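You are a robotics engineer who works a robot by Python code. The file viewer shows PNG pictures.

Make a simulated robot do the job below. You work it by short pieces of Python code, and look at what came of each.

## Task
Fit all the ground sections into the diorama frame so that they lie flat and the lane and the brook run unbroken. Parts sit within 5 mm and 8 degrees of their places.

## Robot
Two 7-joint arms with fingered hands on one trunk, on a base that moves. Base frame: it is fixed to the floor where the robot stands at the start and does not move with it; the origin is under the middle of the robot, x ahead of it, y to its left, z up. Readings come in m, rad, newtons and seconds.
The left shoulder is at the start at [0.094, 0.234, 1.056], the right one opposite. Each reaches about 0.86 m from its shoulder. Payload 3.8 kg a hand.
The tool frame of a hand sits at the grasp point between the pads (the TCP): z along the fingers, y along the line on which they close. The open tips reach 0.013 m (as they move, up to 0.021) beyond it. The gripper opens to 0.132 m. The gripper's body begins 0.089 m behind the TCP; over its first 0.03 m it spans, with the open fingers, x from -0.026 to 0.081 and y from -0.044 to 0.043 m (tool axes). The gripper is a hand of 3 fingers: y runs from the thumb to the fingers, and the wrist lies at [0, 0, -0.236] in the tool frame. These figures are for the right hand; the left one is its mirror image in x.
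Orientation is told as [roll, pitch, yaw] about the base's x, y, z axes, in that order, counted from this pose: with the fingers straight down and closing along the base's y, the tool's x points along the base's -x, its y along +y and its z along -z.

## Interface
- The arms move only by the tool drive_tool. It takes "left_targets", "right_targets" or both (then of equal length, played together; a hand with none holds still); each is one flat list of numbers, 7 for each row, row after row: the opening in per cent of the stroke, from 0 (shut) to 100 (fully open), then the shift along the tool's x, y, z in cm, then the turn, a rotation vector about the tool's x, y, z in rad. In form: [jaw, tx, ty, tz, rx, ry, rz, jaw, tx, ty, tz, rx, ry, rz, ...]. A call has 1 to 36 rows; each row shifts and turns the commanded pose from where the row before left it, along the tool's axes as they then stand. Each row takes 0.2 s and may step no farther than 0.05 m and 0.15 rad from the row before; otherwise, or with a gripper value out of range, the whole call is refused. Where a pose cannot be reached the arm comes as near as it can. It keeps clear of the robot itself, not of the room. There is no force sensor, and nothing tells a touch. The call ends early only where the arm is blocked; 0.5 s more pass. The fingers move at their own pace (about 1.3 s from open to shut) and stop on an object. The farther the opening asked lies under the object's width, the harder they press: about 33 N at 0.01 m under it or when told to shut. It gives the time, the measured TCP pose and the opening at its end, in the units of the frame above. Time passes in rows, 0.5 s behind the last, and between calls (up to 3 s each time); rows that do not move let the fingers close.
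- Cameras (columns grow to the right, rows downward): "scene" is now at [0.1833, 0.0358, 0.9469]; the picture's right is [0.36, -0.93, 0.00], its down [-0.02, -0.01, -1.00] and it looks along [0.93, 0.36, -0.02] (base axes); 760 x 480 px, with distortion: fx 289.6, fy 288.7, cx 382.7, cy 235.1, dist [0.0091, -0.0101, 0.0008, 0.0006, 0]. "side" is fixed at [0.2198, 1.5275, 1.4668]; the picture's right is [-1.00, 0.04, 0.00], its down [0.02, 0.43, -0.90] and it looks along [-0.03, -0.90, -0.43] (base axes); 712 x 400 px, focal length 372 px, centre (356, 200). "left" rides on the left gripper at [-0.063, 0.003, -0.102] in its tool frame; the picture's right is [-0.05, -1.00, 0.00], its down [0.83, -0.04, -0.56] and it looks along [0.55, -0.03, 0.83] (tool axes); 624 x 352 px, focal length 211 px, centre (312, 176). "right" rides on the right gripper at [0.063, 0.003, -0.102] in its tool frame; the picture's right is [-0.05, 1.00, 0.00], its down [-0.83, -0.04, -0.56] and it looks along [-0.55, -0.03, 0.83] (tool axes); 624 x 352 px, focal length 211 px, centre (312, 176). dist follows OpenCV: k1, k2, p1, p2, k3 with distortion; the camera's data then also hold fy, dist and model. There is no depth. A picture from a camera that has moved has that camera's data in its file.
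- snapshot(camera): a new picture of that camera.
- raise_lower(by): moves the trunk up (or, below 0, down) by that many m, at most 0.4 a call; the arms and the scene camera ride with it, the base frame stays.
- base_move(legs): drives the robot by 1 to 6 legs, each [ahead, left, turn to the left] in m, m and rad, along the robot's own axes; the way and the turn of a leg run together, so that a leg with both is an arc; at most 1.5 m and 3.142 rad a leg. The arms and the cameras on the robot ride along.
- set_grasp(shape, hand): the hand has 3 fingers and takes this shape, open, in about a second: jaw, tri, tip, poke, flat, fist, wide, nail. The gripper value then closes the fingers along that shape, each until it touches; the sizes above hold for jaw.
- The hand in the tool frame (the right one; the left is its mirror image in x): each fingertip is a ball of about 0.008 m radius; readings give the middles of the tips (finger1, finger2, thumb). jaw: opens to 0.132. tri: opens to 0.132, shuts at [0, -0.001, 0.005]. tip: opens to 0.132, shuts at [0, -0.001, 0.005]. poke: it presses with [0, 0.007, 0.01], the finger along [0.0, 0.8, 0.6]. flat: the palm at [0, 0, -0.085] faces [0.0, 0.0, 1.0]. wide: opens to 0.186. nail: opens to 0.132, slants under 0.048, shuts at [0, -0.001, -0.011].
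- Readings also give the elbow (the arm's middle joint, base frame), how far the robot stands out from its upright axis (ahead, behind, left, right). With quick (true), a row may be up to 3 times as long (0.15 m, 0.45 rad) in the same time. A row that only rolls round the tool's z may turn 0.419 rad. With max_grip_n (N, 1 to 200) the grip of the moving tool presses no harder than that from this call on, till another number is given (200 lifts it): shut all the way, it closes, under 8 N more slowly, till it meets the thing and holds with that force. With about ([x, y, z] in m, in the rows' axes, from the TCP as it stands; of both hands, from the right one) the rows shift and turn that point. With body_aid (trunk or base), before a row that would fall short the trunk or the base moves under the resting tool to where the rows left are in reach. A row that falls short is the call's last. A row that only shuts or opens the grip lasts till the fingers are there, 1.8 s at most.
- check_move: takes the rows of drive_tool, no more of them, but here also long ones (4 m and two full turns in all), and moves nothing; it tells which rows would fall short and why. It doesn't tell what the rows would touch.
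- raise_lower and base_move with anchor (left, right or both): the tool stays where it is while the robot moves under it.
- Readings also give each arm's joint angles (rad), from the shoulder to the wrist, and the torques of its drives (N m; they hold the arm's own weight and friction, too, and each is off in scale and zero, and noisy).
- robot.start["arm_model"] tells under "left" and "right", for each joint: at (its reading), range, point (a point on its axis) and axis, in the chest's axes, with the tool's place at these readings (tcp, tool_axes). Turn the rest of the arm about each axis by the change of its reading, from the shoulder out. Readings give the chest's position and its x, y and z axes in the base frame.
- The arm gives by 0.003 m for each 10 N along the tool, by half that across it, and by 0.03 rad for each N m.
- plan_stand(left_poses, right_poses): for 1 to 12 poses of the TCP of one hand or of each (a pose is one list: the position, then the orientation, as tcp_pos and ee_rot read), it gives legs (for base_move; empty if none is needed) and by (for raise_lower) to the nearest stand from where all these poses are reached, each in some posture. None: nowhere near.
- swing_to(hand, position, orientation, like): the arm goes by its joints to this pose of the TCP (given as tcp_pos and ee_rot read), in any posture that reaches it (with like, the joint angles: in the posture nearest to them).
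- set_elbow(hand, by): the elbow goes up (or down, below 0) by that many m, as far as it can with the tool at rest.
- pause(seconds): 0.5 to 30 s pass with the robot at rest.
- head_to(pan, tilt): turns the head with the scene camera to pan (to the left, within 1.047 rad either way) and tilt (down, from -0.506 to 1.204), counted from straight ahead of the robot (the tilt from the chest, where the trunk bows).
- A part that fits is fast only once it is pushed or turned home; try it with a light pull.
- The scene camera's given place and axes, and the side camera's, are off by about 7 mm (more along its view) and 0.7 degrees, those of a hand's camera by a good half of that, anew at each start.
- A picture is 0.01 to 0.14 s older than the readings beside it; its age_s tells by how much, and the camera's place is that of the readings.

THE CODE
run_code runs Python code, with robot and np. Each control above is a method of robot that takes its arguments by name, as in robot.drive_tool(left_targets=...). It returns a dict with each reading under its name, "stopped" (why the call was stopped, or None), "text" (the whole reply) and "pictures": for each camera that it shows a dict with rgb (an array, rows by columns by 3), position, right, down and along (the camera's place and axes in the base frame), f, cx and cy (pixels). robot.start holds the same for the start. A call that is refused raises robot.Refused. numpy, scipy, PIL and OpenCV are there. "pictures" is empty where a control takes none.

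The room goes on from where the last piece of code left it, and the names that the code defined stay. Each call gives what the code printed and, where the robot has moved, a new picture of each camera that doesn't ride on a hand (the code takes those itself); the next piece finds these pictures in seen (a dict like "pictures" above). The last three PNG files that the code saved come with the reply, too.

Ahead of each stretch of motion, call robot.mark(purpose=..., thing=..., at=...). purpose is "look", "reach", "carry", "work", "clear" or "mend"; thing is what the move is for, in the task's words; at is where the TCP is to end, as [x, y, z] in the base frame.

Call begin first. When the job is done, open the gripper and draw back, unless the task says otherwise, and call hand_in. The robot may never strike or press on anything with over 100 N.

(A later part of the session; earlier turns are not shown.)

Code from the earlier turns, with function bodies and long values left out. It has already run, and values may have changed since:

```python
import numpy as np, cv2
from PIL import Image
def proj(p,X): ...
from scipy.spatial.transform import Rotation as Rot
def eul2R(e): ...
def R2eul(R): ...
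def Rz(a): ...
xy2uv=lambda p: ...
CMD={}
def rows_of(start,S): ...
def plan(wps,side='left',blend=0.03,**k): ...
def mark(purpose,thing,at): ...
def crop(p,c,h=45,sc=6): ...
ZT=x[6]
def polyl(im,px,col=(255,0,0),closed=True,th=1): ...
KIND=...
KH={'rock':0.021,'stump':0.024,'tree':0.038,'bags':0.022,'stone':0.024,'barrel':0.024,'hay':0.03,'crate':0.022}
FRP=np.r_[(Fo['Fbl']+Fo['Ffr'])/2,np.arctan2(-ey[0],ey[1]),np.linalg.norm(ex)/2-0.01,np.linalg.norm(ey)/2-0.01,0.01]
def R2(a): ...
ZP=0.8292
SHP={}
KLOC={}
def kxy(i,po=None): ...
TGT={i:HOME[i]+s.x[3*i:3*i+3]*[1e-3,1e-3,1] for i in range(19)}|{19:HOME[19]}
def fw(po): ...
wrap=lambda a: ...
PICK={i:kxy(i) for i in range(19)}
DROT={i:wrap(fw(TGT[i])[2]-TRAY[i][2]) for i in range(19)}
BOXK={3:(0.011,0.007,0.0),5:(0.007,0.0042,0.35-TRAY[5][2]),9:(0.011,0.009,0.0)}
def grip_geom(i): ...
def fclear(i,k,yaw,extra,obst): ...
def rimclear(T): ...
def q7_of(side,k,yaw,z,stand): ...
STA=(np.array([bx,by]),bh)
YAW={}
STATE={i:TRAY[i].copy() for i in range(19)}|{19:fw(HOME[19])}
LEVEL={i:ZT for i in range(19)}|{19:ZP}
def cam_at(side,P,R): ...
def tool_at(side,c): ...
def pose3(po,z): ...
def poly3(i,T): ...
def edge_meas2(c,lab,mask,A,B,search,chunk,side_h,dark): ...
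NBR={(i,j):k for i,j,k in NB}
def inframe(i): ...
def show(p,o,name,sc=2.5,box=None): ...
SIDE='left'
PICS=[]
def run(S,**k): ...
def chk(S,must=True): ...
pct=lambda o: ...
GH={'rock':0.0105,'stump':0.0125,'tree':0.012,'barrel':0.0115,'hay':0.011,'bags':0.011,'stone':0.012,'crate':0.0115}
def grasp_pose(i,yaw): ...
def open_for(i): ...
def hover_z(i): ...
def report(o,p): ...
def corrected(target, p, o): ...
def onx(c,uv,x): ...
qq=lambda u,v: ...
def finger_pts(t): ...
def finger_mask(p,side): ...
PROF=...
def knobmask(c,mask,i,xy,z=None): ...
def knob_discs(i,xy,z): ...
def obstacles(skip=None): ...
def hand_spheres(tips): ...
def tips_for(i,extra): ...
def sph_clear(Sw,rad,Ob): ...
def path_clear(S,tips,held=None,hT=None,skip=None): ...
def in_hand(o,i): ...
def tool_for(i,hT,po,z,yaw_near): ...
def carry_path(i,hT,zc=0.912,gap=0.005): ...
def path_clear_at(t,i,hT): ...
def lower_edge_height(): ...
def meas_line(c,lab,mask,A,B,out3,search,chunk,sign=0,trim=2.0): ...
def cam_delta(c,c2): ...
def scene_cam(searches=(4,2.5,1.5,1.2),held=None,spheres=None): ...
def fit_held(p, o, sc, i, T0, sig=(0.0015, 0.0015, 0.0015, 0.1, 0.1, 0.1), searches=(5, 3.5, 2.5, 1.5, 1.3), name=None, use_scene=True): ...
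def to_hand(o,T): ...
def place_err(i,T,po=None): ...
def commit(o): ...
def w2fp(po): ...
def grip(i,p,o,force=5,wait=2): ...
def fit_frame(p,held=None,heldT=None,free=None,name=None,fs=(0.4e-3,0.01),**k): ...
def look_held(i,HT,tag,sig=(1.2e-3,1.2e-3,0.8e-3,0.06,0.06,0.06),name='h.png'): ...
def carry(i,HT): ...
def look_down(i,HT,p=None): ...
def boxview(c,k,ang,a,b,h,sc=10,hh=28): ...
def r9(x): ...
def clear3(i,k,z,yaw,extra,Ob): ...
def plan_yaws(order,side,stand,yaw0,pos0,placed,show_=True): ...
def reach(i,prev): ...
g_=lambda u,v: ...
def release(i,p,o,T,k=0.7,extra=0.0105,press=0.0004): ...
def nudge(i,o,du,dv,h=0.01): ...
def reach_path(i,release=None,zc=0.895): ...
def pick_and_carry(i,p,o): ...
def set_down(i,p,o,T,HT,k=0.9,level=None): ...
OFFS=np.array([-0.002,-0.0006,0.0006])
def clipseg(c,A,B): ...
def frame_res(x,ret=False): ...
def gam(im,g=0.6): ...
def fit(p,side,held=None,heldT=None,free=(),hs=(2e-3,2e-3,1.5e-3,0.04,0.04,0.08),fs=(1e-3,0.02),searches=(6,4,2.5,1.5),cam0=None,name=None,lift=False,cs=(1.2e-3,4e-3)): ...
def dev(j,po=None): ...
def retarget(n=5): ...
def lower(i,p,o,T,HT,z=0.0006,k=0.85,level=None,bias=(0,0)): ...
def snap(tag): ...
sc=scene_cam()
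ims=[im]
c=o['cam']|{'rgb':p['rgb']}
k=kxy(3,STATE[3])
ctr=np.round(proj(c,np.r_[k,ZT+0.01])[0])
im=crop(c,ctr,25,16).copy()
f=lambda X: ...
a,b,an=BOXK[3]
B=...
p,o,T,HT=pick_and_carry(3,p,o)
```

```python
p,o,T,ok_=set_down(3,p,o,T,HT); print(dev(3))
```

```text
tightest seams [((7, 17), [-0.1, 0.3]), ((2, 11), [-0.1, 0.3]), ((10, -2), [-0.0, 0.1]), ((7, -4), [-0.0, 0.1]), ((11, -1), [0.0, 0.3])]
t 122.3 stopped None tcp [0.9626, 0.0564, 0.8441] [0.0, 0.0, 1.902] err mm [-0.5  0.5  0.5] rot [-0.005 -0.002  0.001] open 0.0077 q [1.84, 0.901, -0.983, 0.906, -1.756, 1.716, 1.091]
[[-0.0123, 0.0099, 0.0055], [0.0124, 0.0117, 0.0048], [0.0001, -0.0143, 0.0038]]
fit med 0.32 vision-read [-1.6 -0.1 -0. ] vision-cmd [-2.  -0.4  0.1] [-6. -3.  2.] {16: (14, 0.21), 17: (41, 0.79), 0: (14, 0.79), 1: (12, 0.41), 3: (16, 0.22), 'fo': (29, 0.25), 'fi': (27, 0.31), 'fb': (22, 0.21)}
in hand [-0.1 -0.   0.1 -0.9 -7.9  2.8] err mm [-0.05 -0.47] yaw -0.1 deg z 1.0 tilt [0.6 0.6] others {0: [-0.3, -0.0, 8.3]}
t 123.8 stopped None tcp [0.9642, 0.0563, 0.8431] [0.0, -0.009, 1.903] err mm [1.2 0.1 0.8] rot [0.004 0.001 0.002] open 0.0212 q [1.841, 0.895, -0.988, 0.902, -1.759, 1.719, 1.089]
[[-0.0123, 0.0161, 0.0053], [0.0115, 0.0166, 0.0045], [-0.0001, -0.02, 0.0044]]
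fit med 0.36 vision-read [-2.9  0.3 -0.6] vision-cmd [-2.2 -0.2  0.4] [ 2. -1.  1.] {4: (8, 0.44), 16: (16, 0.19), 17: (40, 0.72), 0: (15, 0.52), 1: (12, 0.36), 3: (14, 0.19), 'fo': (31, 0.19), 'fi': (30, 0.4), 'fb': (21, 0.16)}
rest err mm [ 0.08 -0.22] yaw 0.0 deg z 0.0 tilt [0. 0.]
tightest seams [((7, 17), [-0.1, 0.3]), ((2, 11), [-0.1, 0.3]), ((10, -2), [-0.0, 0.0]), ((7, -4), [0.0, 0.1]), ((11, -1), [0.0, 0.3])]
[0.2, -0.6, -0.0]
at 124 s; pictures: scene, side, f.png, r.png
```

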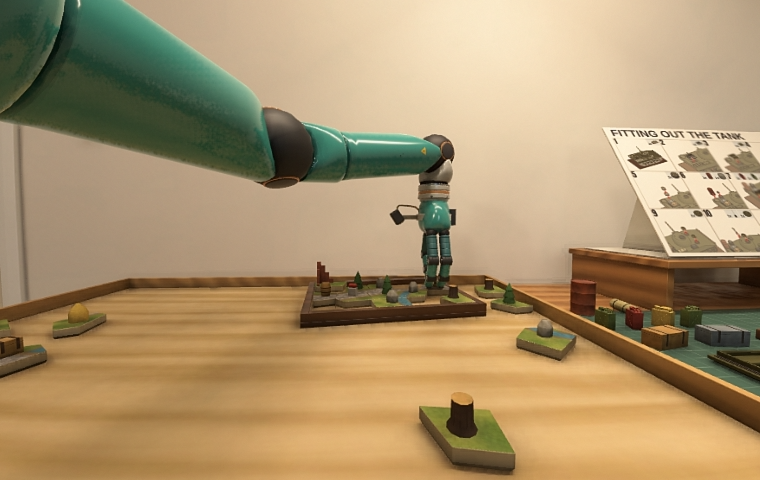

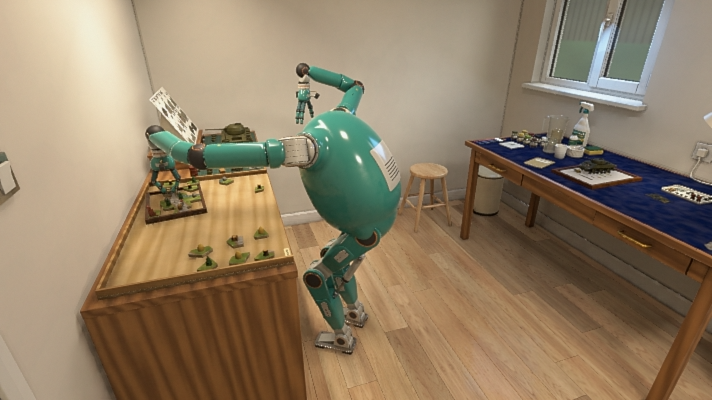

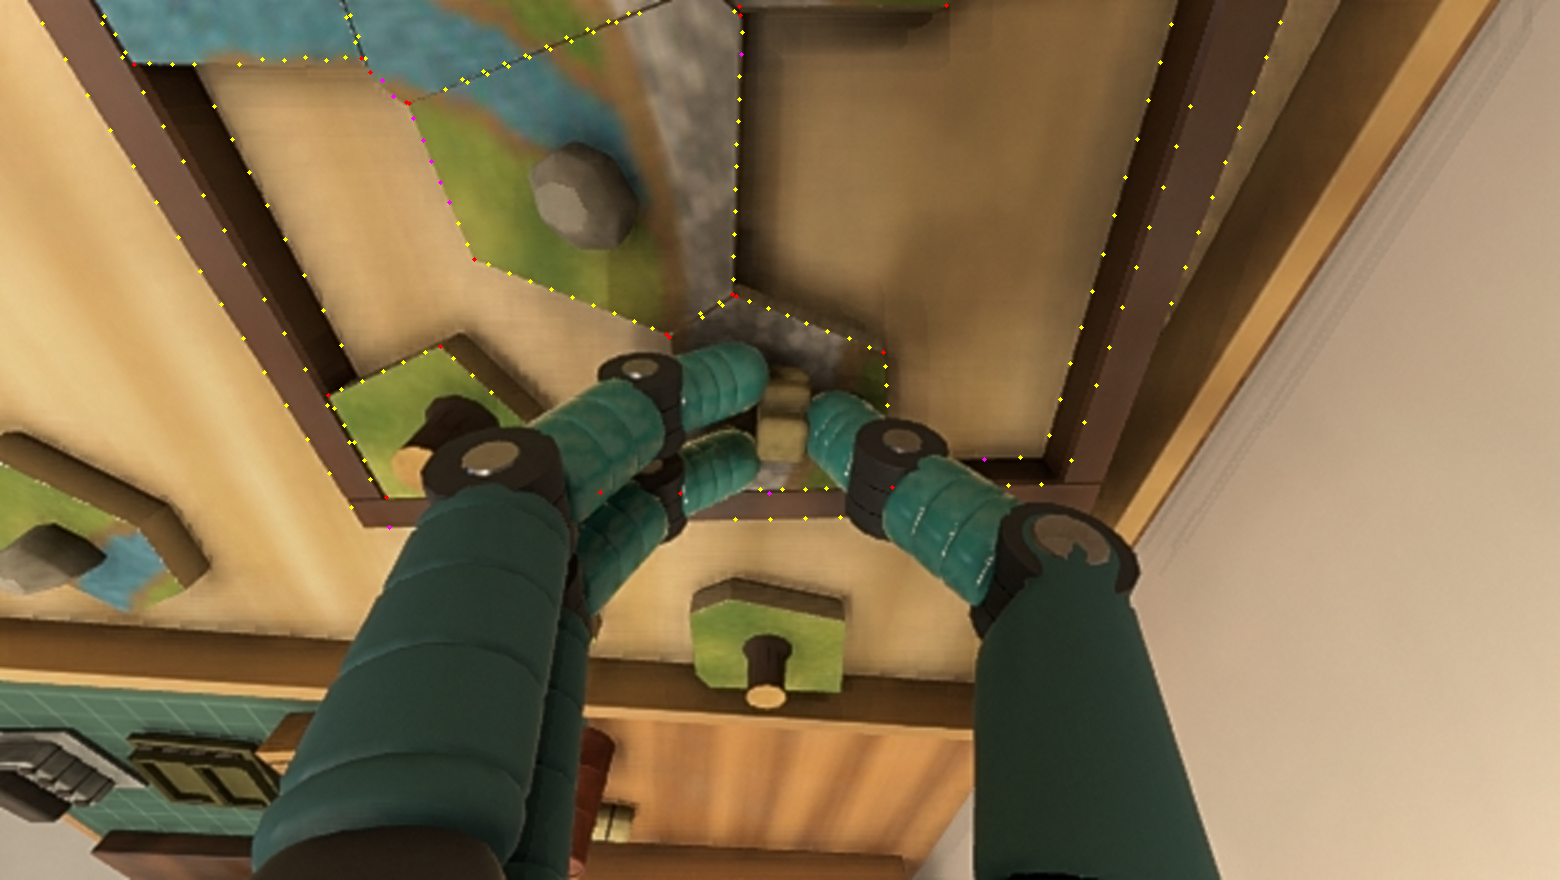

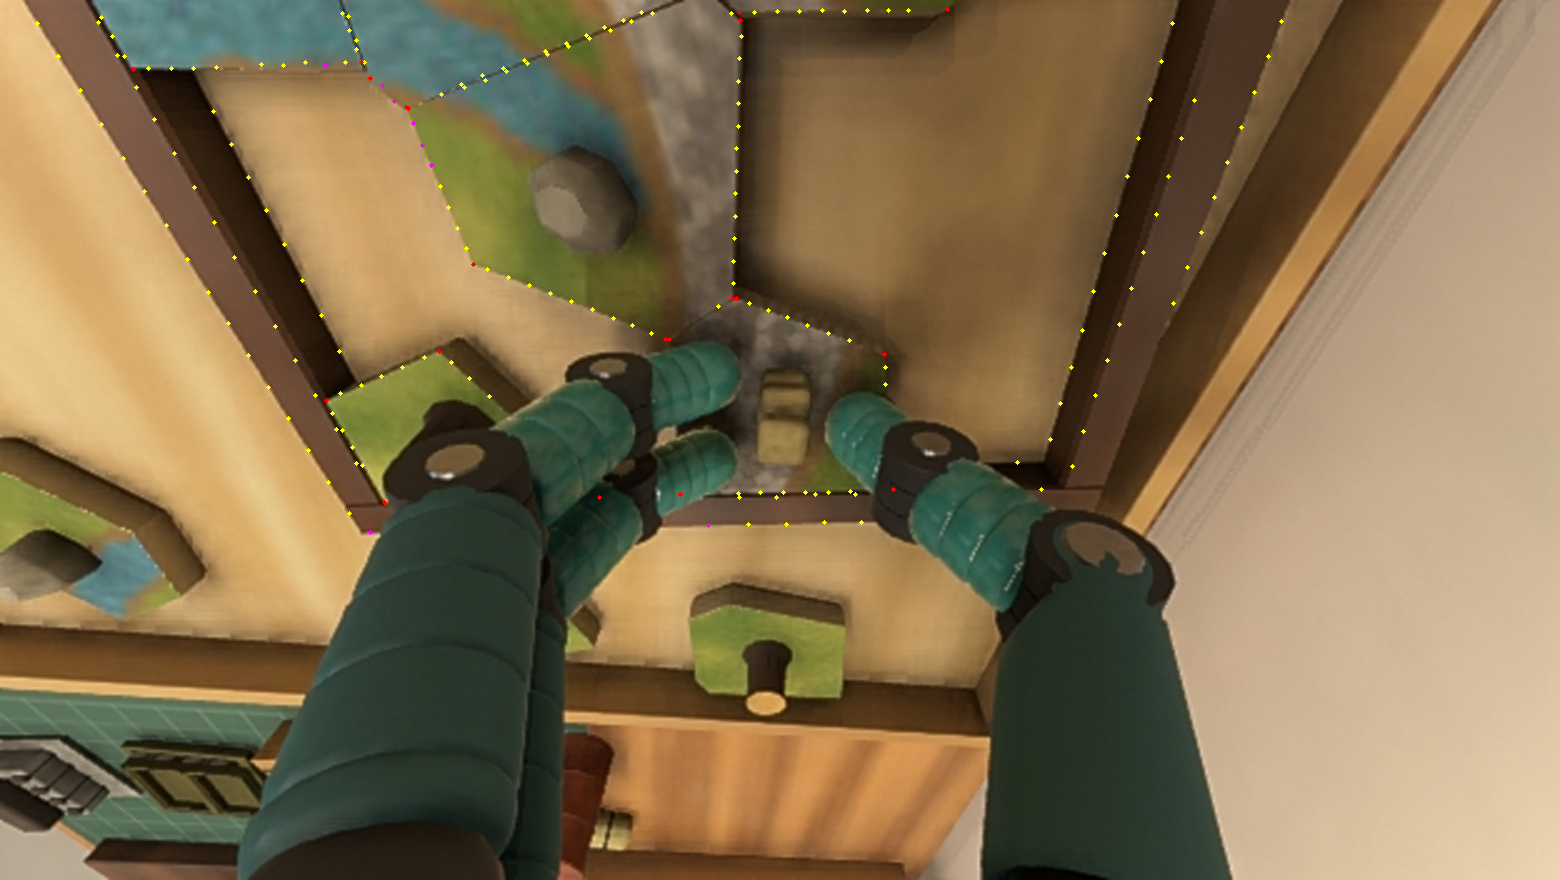

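```python
def dry(i,lastonly=False):
    g=grasp_pose(i,YAW[i]-DROT[i]); g[:3]-=OFFS
    po=fw(TGT[i]); k=po[:2]+R2(po[2])@KLOC[i]; d=grip_geom(i)[2]; y=YAW[i]
    t=np.r_[k-d*np.array([-np.sin(y),np.cos(y)]),ZP+GH[KIND[i]]+0.0045,0,0,y]; t[:3]-=OFFS
    up=lambda a,z:np.r_[a[:2],z,a[3:6],0]
    W_=np.array([up(CMD[SIDE],0.895),up(g,0.895),np.r_[g,0],up(g,0.912),up(t,0.912),np.r_[t,0]])
    r=robot.check_move(**{SIDE+'_targets':rows_of(CMD[SIDE],W_)}); print(i,g.round(3),t.round(3)); print(r['text'][:700]); return g,t
for j in (15,14,18): dry(j)
print({j:(xy2uv(*PICK[j]) if True else 0) for j in (15,14,18)} if False else '')
print({j:[NBR[j,k] for k in range(len(SHP[j]))] for j in range(19)})
```

```text
15 [ 0.771 -0.087  0.835  0.     0.     0.093] [1.011 0.084 0.843 0.    0.    2.66 ]
left hand would fall short: row 5 (row 5: the arm is stretched; short by 0.006 m and 0.052 rad; another posture of the arm reaches the last pose; with body_aid the robot looks for a place from which the rows are in reach)
left fingertips at the last pose, as now bent (base frame): [[0.992, 0.075, 0.838], [1.013, 0.063, 0.838], [1.02, 0.102, 0.839]]
14 [ 0.909 -0.069  0.837  0.     0.     2.049] [0.989 0.134 0.845 0.    0.    3.38 ]
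every row is in reach
left fingertips at the last pose, as now bent (base frame): [[0.981, 0.116, 0.84], [1.005, 0.121, 0.84], [0.984, 0.154, 0.841]]
18 [0.597 0.016 0.837 0.    0.    1.984] [0.973 0.179 0.845 0.    0.    2.26 ]
every row is in reach
left fingertips at the last pose, as now bent (base frame): [[0.953, 0.178, 0.84], [0.968, 0.159, 0.84], [0.988, 0.192, 0.841]]

{0: [-2, 10, 16, 5, 8], 1: [-4, 7, 10, -2], 2: [5, 16, 4, 11, 13], 3: [-4, 15, 9, 17, 7], 4: [11, 2, 16, 17, 9, 14, 18], 5: [0, 16, 2, 13, 6, 12, 8], 6: [-3, 12, 5, 13], 7: [-4, 3, 17, 10, 1], 8: [-2, 0, 5, 12], 9: [4, 17, 3, 15, 14], 10: [0, -2, 1, 7, 17, 16], 11: [-1, 19, 13, 2, 4, 18], 12: [-3, -2, 8, 5, 6], 13: [-3, 6, 5, 2, 11, 19], 14: [-1, 18, 4, 9, 15], 15: [-4, -1, 14, 9, 3], 16: [0, 10, 17, 4, 2, 5], 17: [10, 7, 3, 9, 4, 16], 18: [-1, 11, 4, 14]}
at 124 s; pictures: scene, side
```

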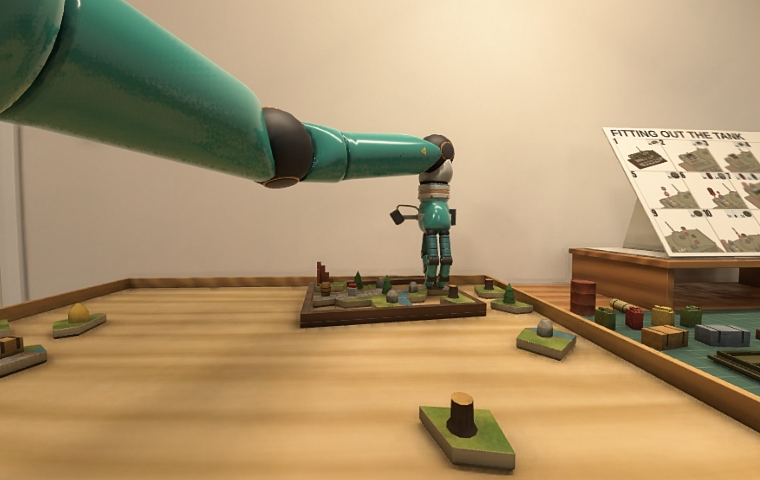

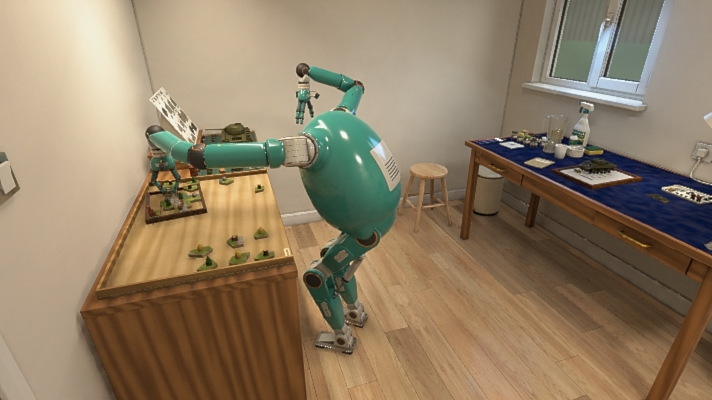

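```python
i=15
g,t=dry(15)
sh=np.r_[STA[0]+ (Rz(STA[1])@np.r_[0.094,0.234,0])[:2]]
dirn=(t[:2]-sh)/np.linalg.norm(t[:2]-sh); print(sh,dirn)
def leaned(pose,axis_dir,ang):
    # fingers point outward along axis_dir by ang
    Rl=Rot.from_rotvec(np.r_[axis_dir[1],-axis_dir[0],0]*ang).as_matrix(); R=Rl@eul2R(pose[3:6]); e=R2eul(R); e[2]=pose[5]+wrap(e[2]-pose[5]); return np.r_[pose[:3],e]
print(eul2R(leaned(t,dirn,0.1)[3:])[:,2])
up=lambda a,z:np.r_[a[:2],z,a[3:6],0]
for ang in (0,0.04,0.08,0.12):
  for zc in (0.912,0.89,0.86):
    t2=leaned(t,dirn,ang); g2=leaned(g,R2(-DROT[i])@dirn,ang); t3=t2.copy(); t3[:2]+=0.004*dirn
    W_=np.array([up(CMD[SIDE],0.895),up(g2,0.895),np.r_[g2,0],up(g2,0.912),up(t3,zc),np.r_[t3,0]])
    r=robot.check_move(**{SIDE+'_targets':rows_of(CMD[SIDE],W_)}); print(ang,zc,r['text'].split('\n')[0][:150])
print(r.keys())
```

```text
15 [ 0.771 -0.087  0.835  0.     0.     0.093] [1.011 0.084 0.843 0.    0.    2.66 ]
left hand would fall short: row 5 (row 5: the arm is stretched; short by 0.006 m and 0.052 rad; another posture of the arm reaches the last pose; with body_aid the robot looks for a place from which the rows are in reach)
left fingertips at the last pose, as now bent (base frame): [[0.992, 0.075, 0.838], [1.013, 0.063, 0.838], [1.02, 0.102, 0.839]]
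[0.40621871 0.2250603 ] [ 0.9737171  -0.22776087]
[ 0.0972095  -0.02273815 -0.99500417]
0 0.912 left hand would fall short: row 5, 6 (row 5: the arm is stretched; short by 0.012 m and 0.087 rad; the last pose is in reach with the trunk moved by -
0 0.89 left hand would fall short: row 5, 6 (row 5: the arm is stretched; short by 0.008 m and 0.07 rad; the last pose is in reach with the trunk moved by -0
0 0.86 left hand would fall short: row 5, 6 (row 5: the arm is stretched; short by 0.005 m and 0.035 rad; the last pose is in reach with the trunk moved by -
0.04 0.912 every row is in reach
0.04 0.89 every row is in reach
0.04 0.86 every row is in reach
0.08 0.912 every row is in reach
0.08 0.89 every row is in reach
0.08 0.86 every row is in reach
0.12 0.912 every row is in reach
0.12 0.89 every row is in reach
0.12 0.86 every row is in reach
dict_keys(['stopped', 'text', 'every row is in reach', 'left fingertips at the last pose, as now bent (base frame)', 'pictures'])
at 124 s; pictures: scene, side
```

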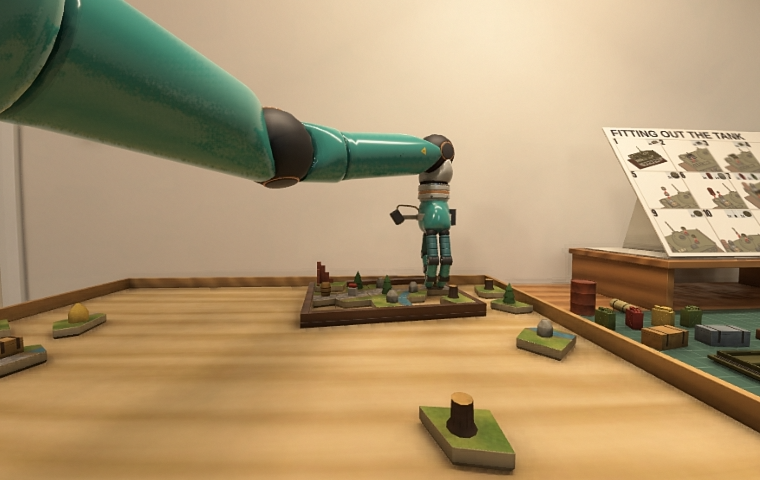

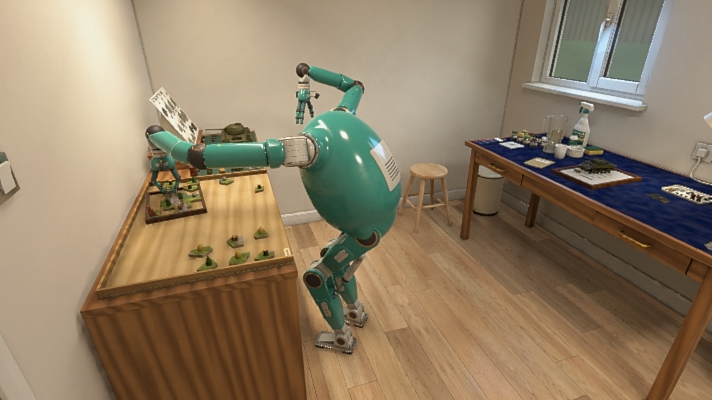

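```python
LEAN={15:(R2(-fw(TGT[15])[2])@dirn,0.07)}
def grasp_pose(i,yaw):
    k=kxy(i,STATE[i]); d=grip_geom(i)[2]
    g=np.r_[k-d*np.array([-np.sin(yaw),np.cos(yaw)]),LEVEL[i]+GH[KIND[i]]+0.0045,0,0,yaw]
    if i in LEAN:
        dr=R2(STATE[i][2])@LEAN[i][0]; g=leaned(g,dr,LEAN[i][1]); g[:2]-=0.0045*LEAN[i][1]*dr; g[2]+=0.0005
    return g
i=15
p,o=reach(15,3)
```

```text
reach rows 16 z 0.895 clear 12.8
t 127.4 stopped None tcp [0.7725, -0.0885, 0.862] [-0.012, 0.063, 0.098] err mm [ 1.  -1.5  0.3] rot [ 0.006 -0.004  0.006] open 0.026 q [1.883, 0.808, -1.038, 1.515, -1.569, 1.754, 0.012]
fit med 0.21 vision-read [-2.3  0.6  0.1] vision-cmd [-1.4 -0.3  0.5] [ 5. -2.  5.] {15: (22, 0.22), 'fo': (2, 0.17)}
section off by [-0.1 -0.4  0.7]
at 127 s; pictures: scene, side, f.png, k.png
```

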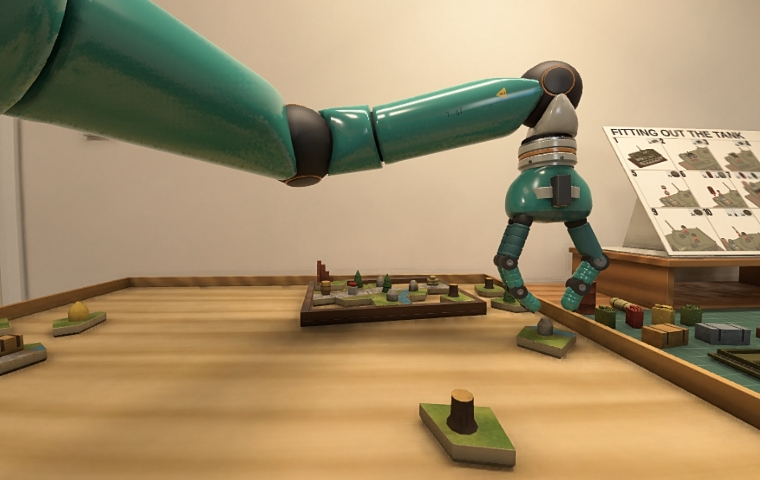

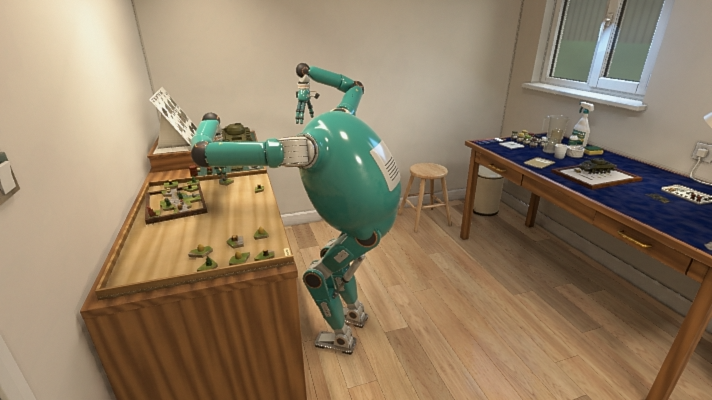

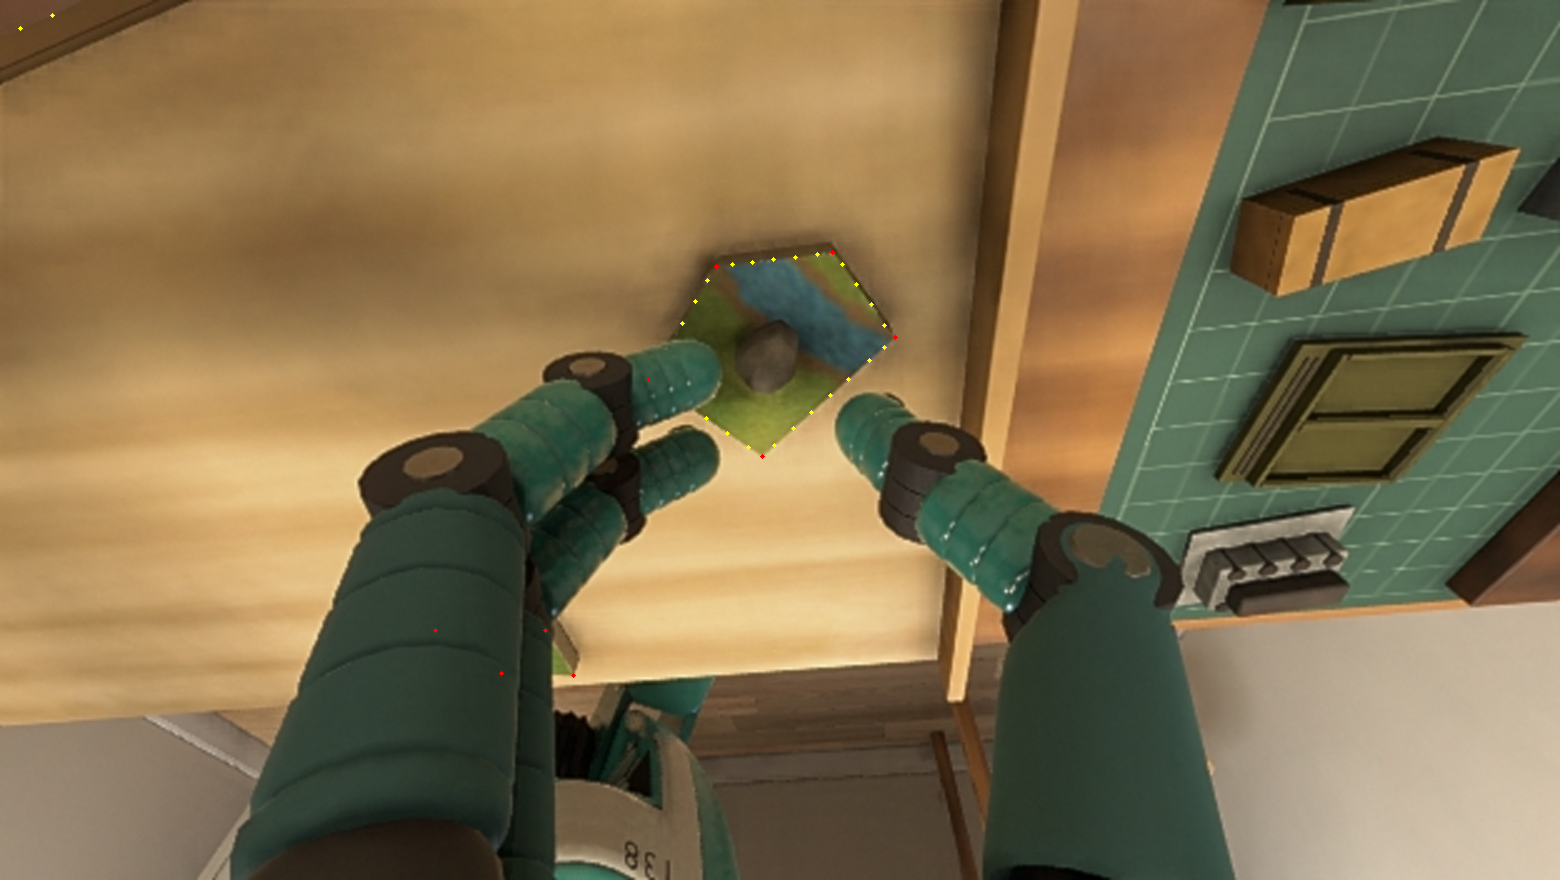

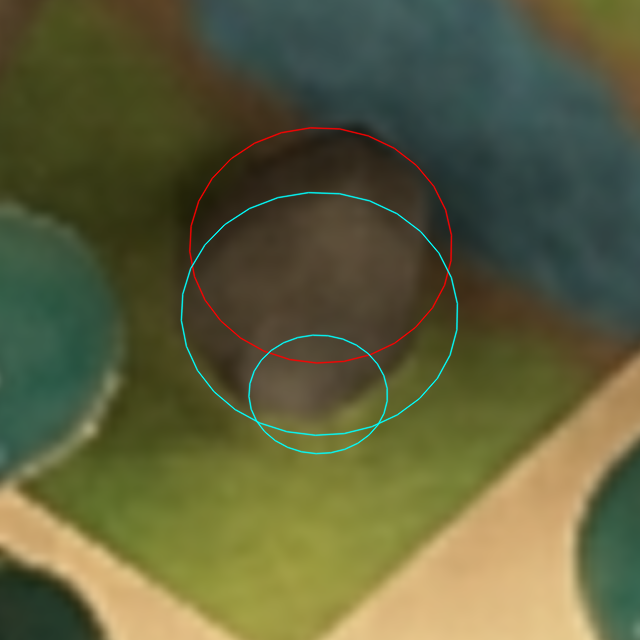

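```python
nudge(15,o,-14,-13)
GH['rock']=0.0092
p,o,T,HT=pick_and_carry(15,p,o)
```

```text
handle shift [0.9 1.1]
t 129.6 stopped None tcp [0.7734, -0.0869, 0.8365] [-0.019, 0.069, 0.09] err mm [ 1.6 -0.3  1.5] rot [ 0.004 -0.001  0.003] open 0.0082 q [1.838, 0.81, -1.052, 1.525, -1.597, 1.71, -0.003]
[[-0.0122, 0.0095, 0.0046], [0.0113, 0.0115, 0.0046], [-0.0002, -0.0164, 0.0039]]
fit med 0.43 vision-read [-2.2  0.6  0.5] vision-cmd [-1.1  0.4  1.5] [2. 0. 3.] {15: (17, 0.43)}
moved [  0.1  -2.4 -42.2] handle in tool [-0.3 -0.6 15.3]
carry rows 23 z 0.912 clear 21.0 16.5
t 134.6 stopped None tcp [1.0061, 0.0794, 0.8591] [-0.017, 0.07, 2.7] err mm [-1.  -1.2 -1. ] rot [-0.003  0.003  0.001] open 0.0074 q [1.936, 0.901, -1.138, 0.71, -1.684, 1.604, 1.731]
[[-0.0114, 0.0084, 0.0054], [0.0121, 0.0085, 0.0045], [-0.0001, -0.0153, 0.0037]]
fit med 0.21 vision-read [-1.7  1.  -0. ] vision-cmd [-2.6 -0.5 -0.9] [-2. -0.  1.] {4: (10, 0.18), 17: (15, 0.1), 1: (21, 0.08), 3: (28, 0.42), 15: (16, 0.19), 'fo': (34, 0.2), 'fi': (18, 0.32), 'fb': (16, 0.31)}
held d [ -0.3  -0.6   0.5  35.7 -30.7  19.3   0.    0.1   0. ] sd [0.2 0.2 0.4 8.8 6.9 4.4] n [22, 2] med [0.23, 0.2] tilt deg [-1.8 -2. ]
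err mm [-0.39  0.19] yaw 1.2 deg z 15.2 tilt [-1.8 -2. ]
at 135 s; pictures: scene, side, f.png, h.png
```

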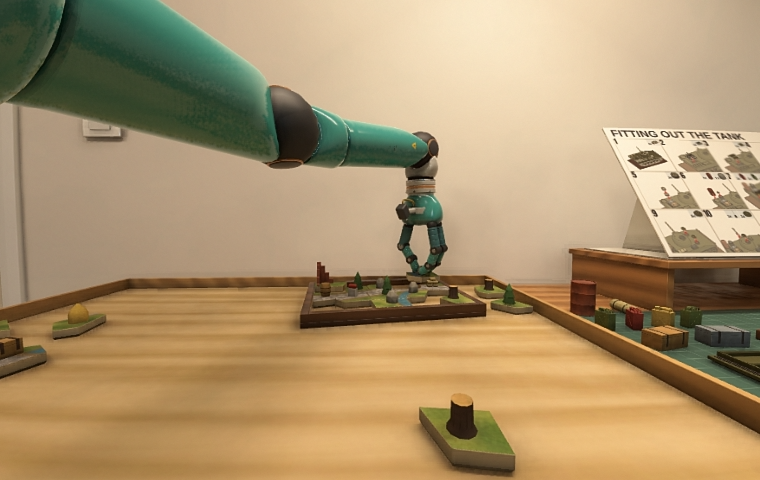

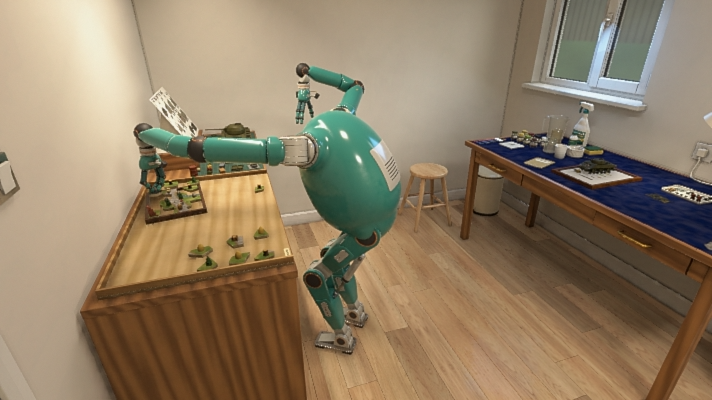

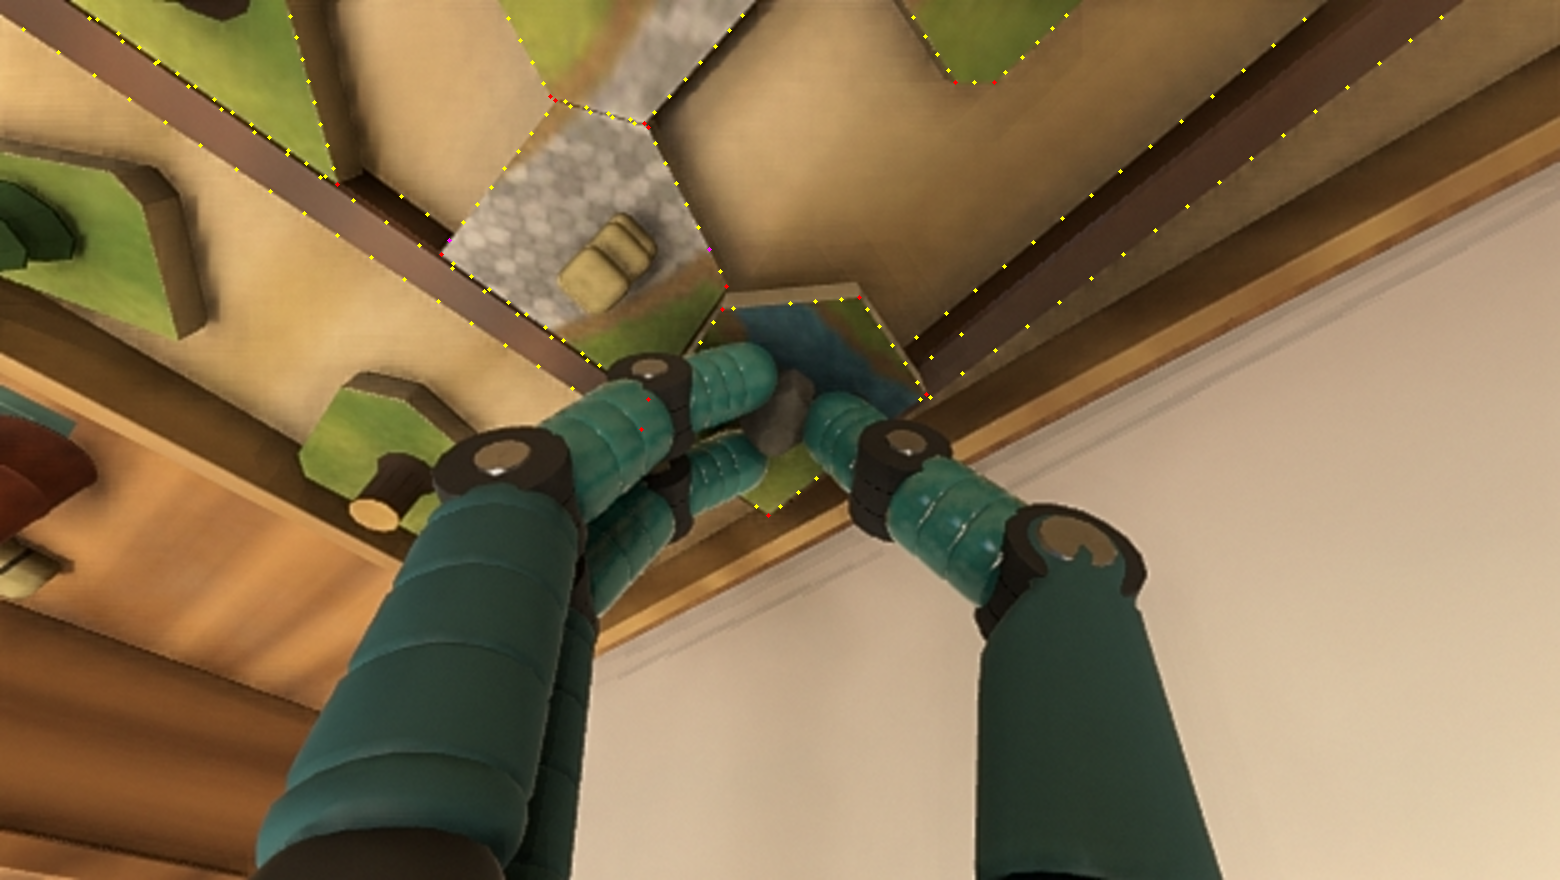

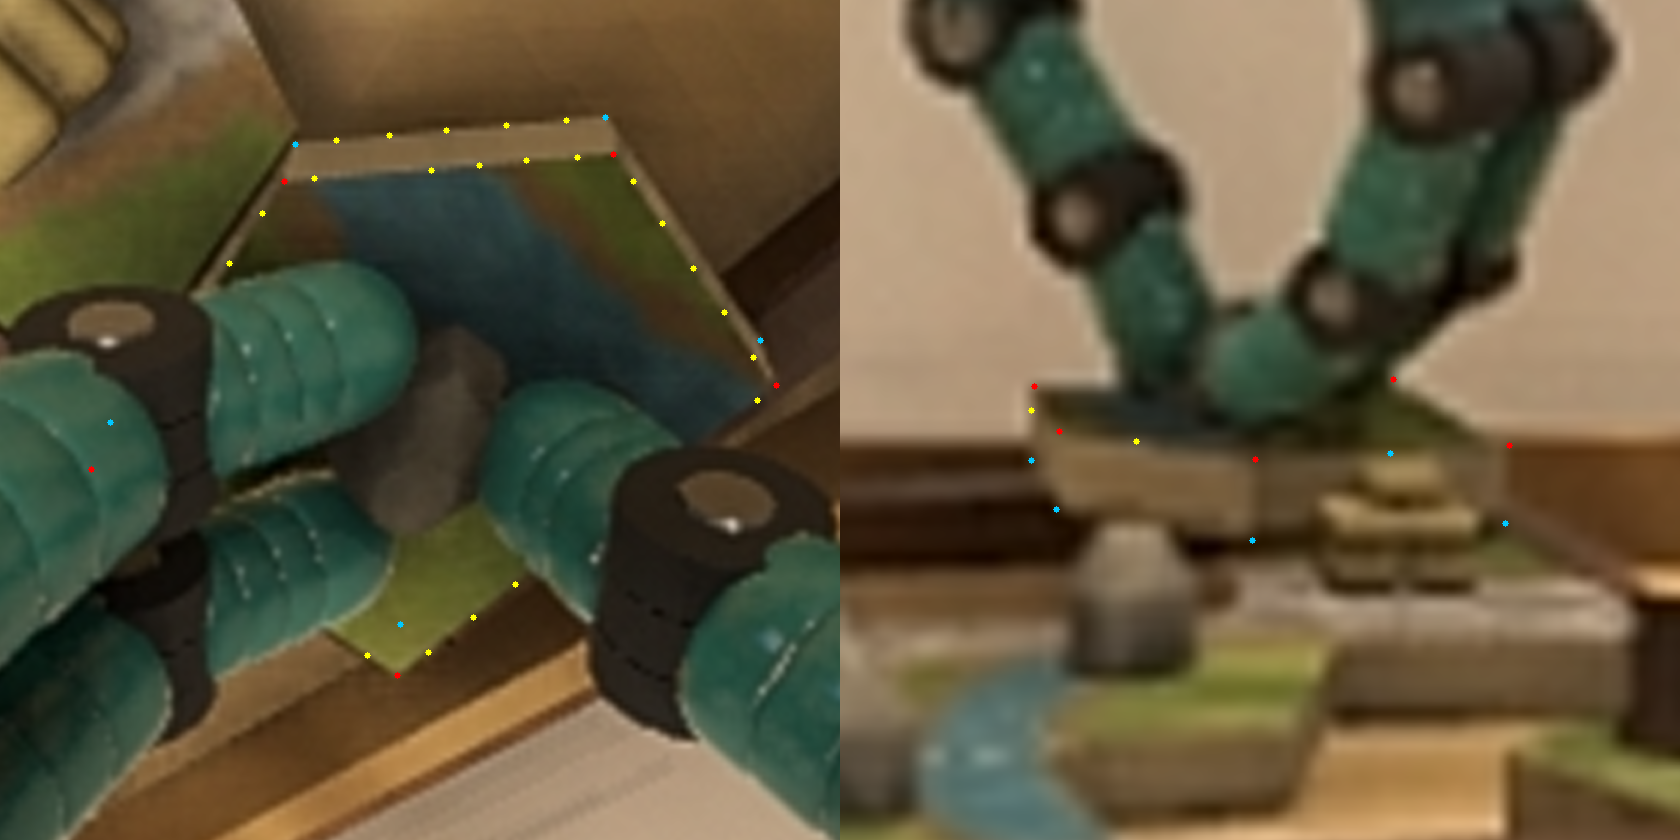

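```python
def lower(i,p,o,T,HT,z=0.0006,k=0.85,level=None,bias=(0,0)):
    commit(o); retarget()
    tl=np.degrees(np.linalg.norm(T[1][:2,2])); level=(tl>1.5) if level is None else level
    if not level:
        yaw=np.arctan2(T[1][1,0],T[1][0,0]); mid=T[0]-0.005*T[1][:,2]; HT=to_hand(o,(mid+[0,0,0.005],Rz(yaw)))
    t=corrected(tool_for(i,HT,fw(TGT[i]+np.r_[bias,0]*1e-3),ZP+z,CMD[SIDE][5]),p,o); t[:2]+=(1-k)*((o['P']-p['cmd'][:3])-OFFS)[:2]
    t1=t.copy(); t1[2]=t[2]+0.0132-z
    S=plan([np.r_[t1,0],np.r_[t,0]],side=SIDE,blend=0.001,vmax=0.0042,wmax=0.05,v0=0.8,v1=0.6,acc=0.5); chk(S)
    mark('carry','ground section',t); r=run(S); print(r[SIDE+'_fingertips'])
p,o,T,ok_=set_down(15,p,o,T,HT); print(dev(15))
```

```text
tightest seams [((2, 11), [-0.1, 0.4]), ((10, -2), [-0.1, 0.1]), ((7, 17), [-0.1, 0.3]), ((7, -4), [-0.0, 0.1]), ((11, -1), [0.0, 0.3])]
t 136.0 stopped None tcp [1.0074, 0.0819, 0.846] [0.024, 0.056, 2.68] err mm [-0.6  0.5  0.5] rot [ 0.     0.002 -0.   ] open 0.0073 q [1.922, 0.873, -1.124, 0.627, -1.658, 1.593, 1.651]
[[-0.0114, 0.0084, 0.0054], [0.0121, 0.0085, 0.0045], [-0.0001, -0.0153, 0.0037]]
fit med 0.18 vision-read [-2.7  0.2 -0.5] vision-cmd [-2.5 -0.4  0.2] [ 0.  0. -0.] {4: (10, 0.3), 17: (16, 0.17), 1: (23, 0.1), 3: (31, 0.42), 15: (16, 0.34), 'fo': (35, 0.15), 'fi': (13, 0.31), 'fb': (16, 0.17)}
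in hand [-0.  -0.2 -0.  -0.4 -0.3 -1.3] err mm [0.21 0.28] yaw -0.0 deg z 1.7 tilt [ 0.1 -0.1] others {}
CHECK THE SEAT
[-287.5, -52.1, -147.1]
at 136 s; pictures: scene, side, f.png
```

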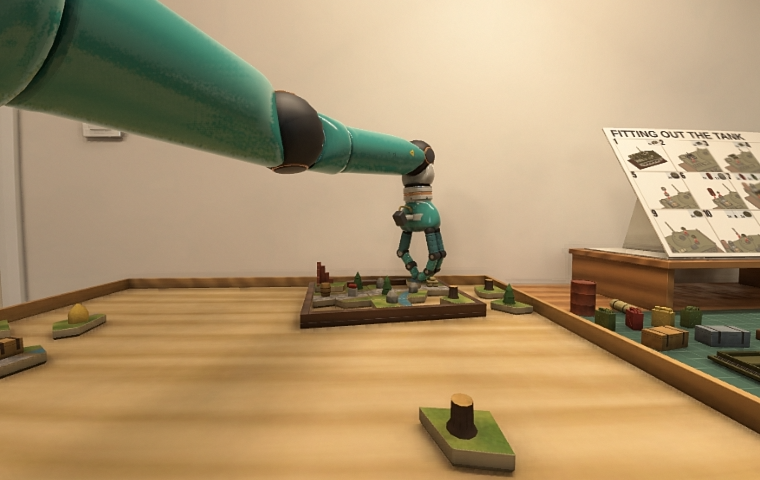

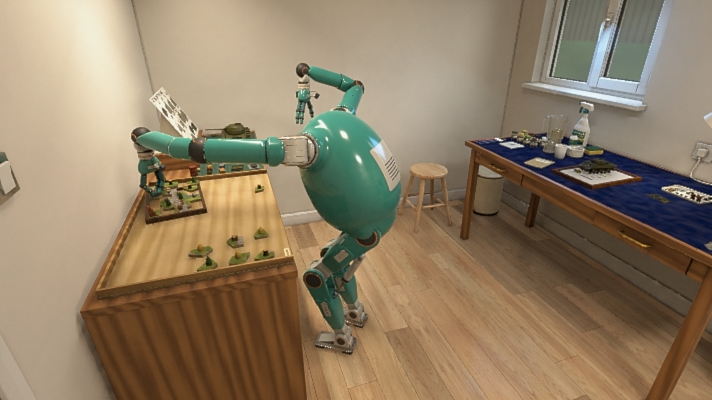

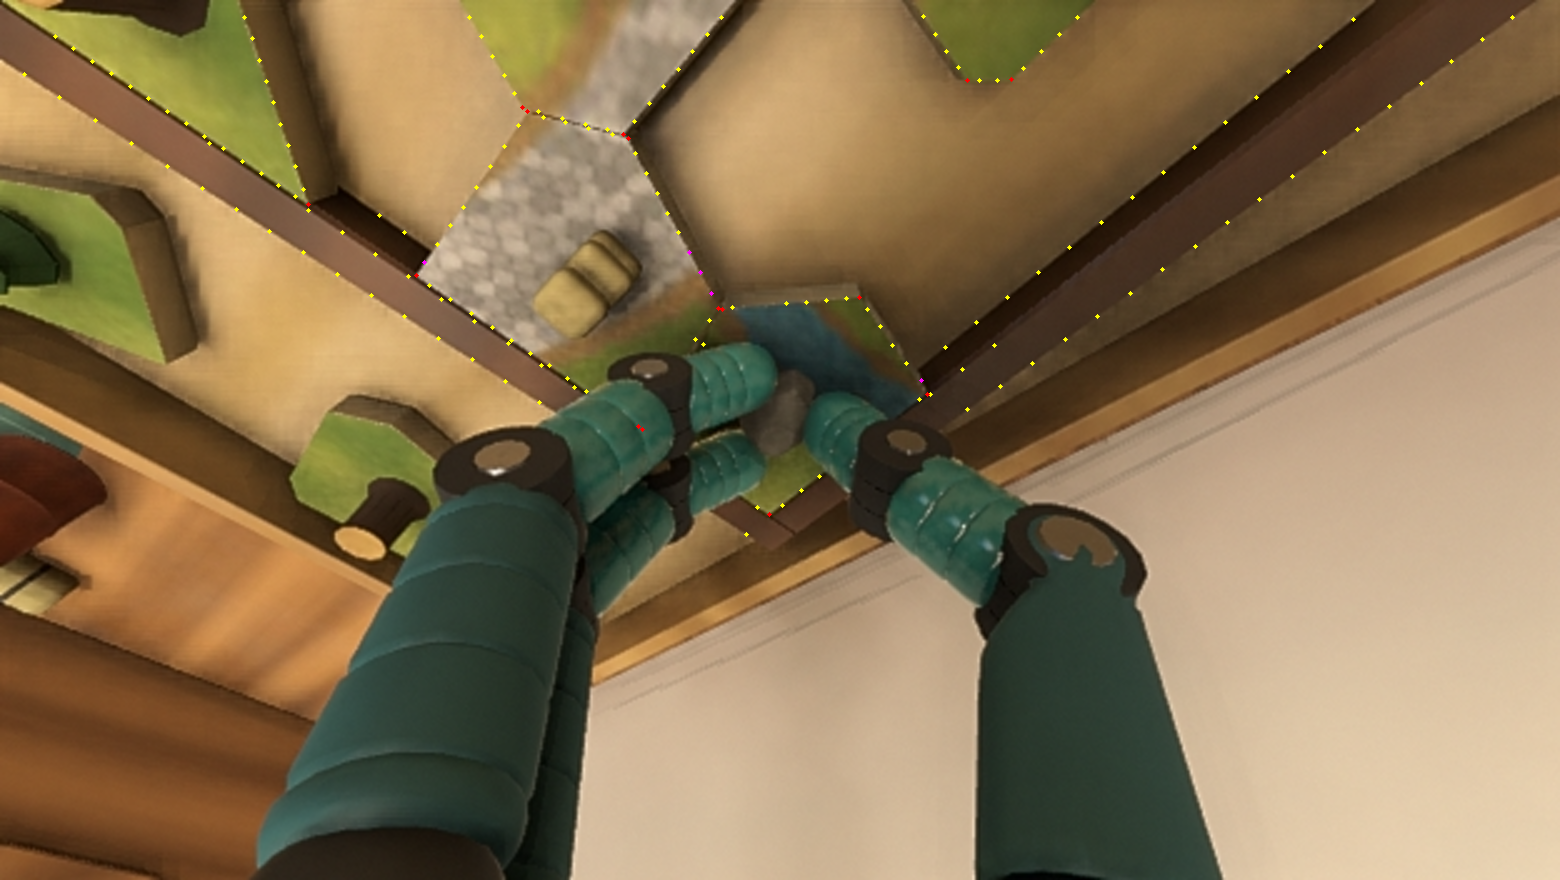

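```python
p,o=release(15,p,o,T,k=0.7); print(dev(15))
```

```text
t 137.1 stopped None tcp [1.0085, 0.0808, 0.844] [0.024, 0.056, 2.68] err mm [ 0.5 -0.6  0.5] rot [ 0.     0.002 -0.   ] open 0.0161 q [1.918, 0.873, -1.124, 0.628, -1.658, 1.59, 1.653]
[[-0.0117, 0.0126, 0.0048], [0.0121, 0.0144, 0.0052], [-0.0001, -0.0194, 0.0046]]
fit med 0.19 vision-read [-2.6  0.3 -0.4] vision-cmd [-2.5 -0.4  0.4] [ 1.  0. -0.] {4: (11, 0.21), 17: (16, 0.1), 1: (23, 0.1), 3: (30, 0.47), 15: (17, 0.27), 'fo': (36, 0.17), 'fi': (14, 0.44), 'fb': (16, 0.14)}
rest err mm [0.44 0.29] yaw 0.1 deg z 0.0 tilt [0. 0.]
tightest seams [((10, -2), [-0.1, 0.1]), ((2, 11), [-0.1, 0.4]), ((7, 17), [-0.1, 0.2]), ((7, -4), [-0.1, 0.1]), ((11, -1), [0.0, 0.3])]
[0.3, 0.3, 0.0]
at 137 s; pictures: scene, side, r.png
```

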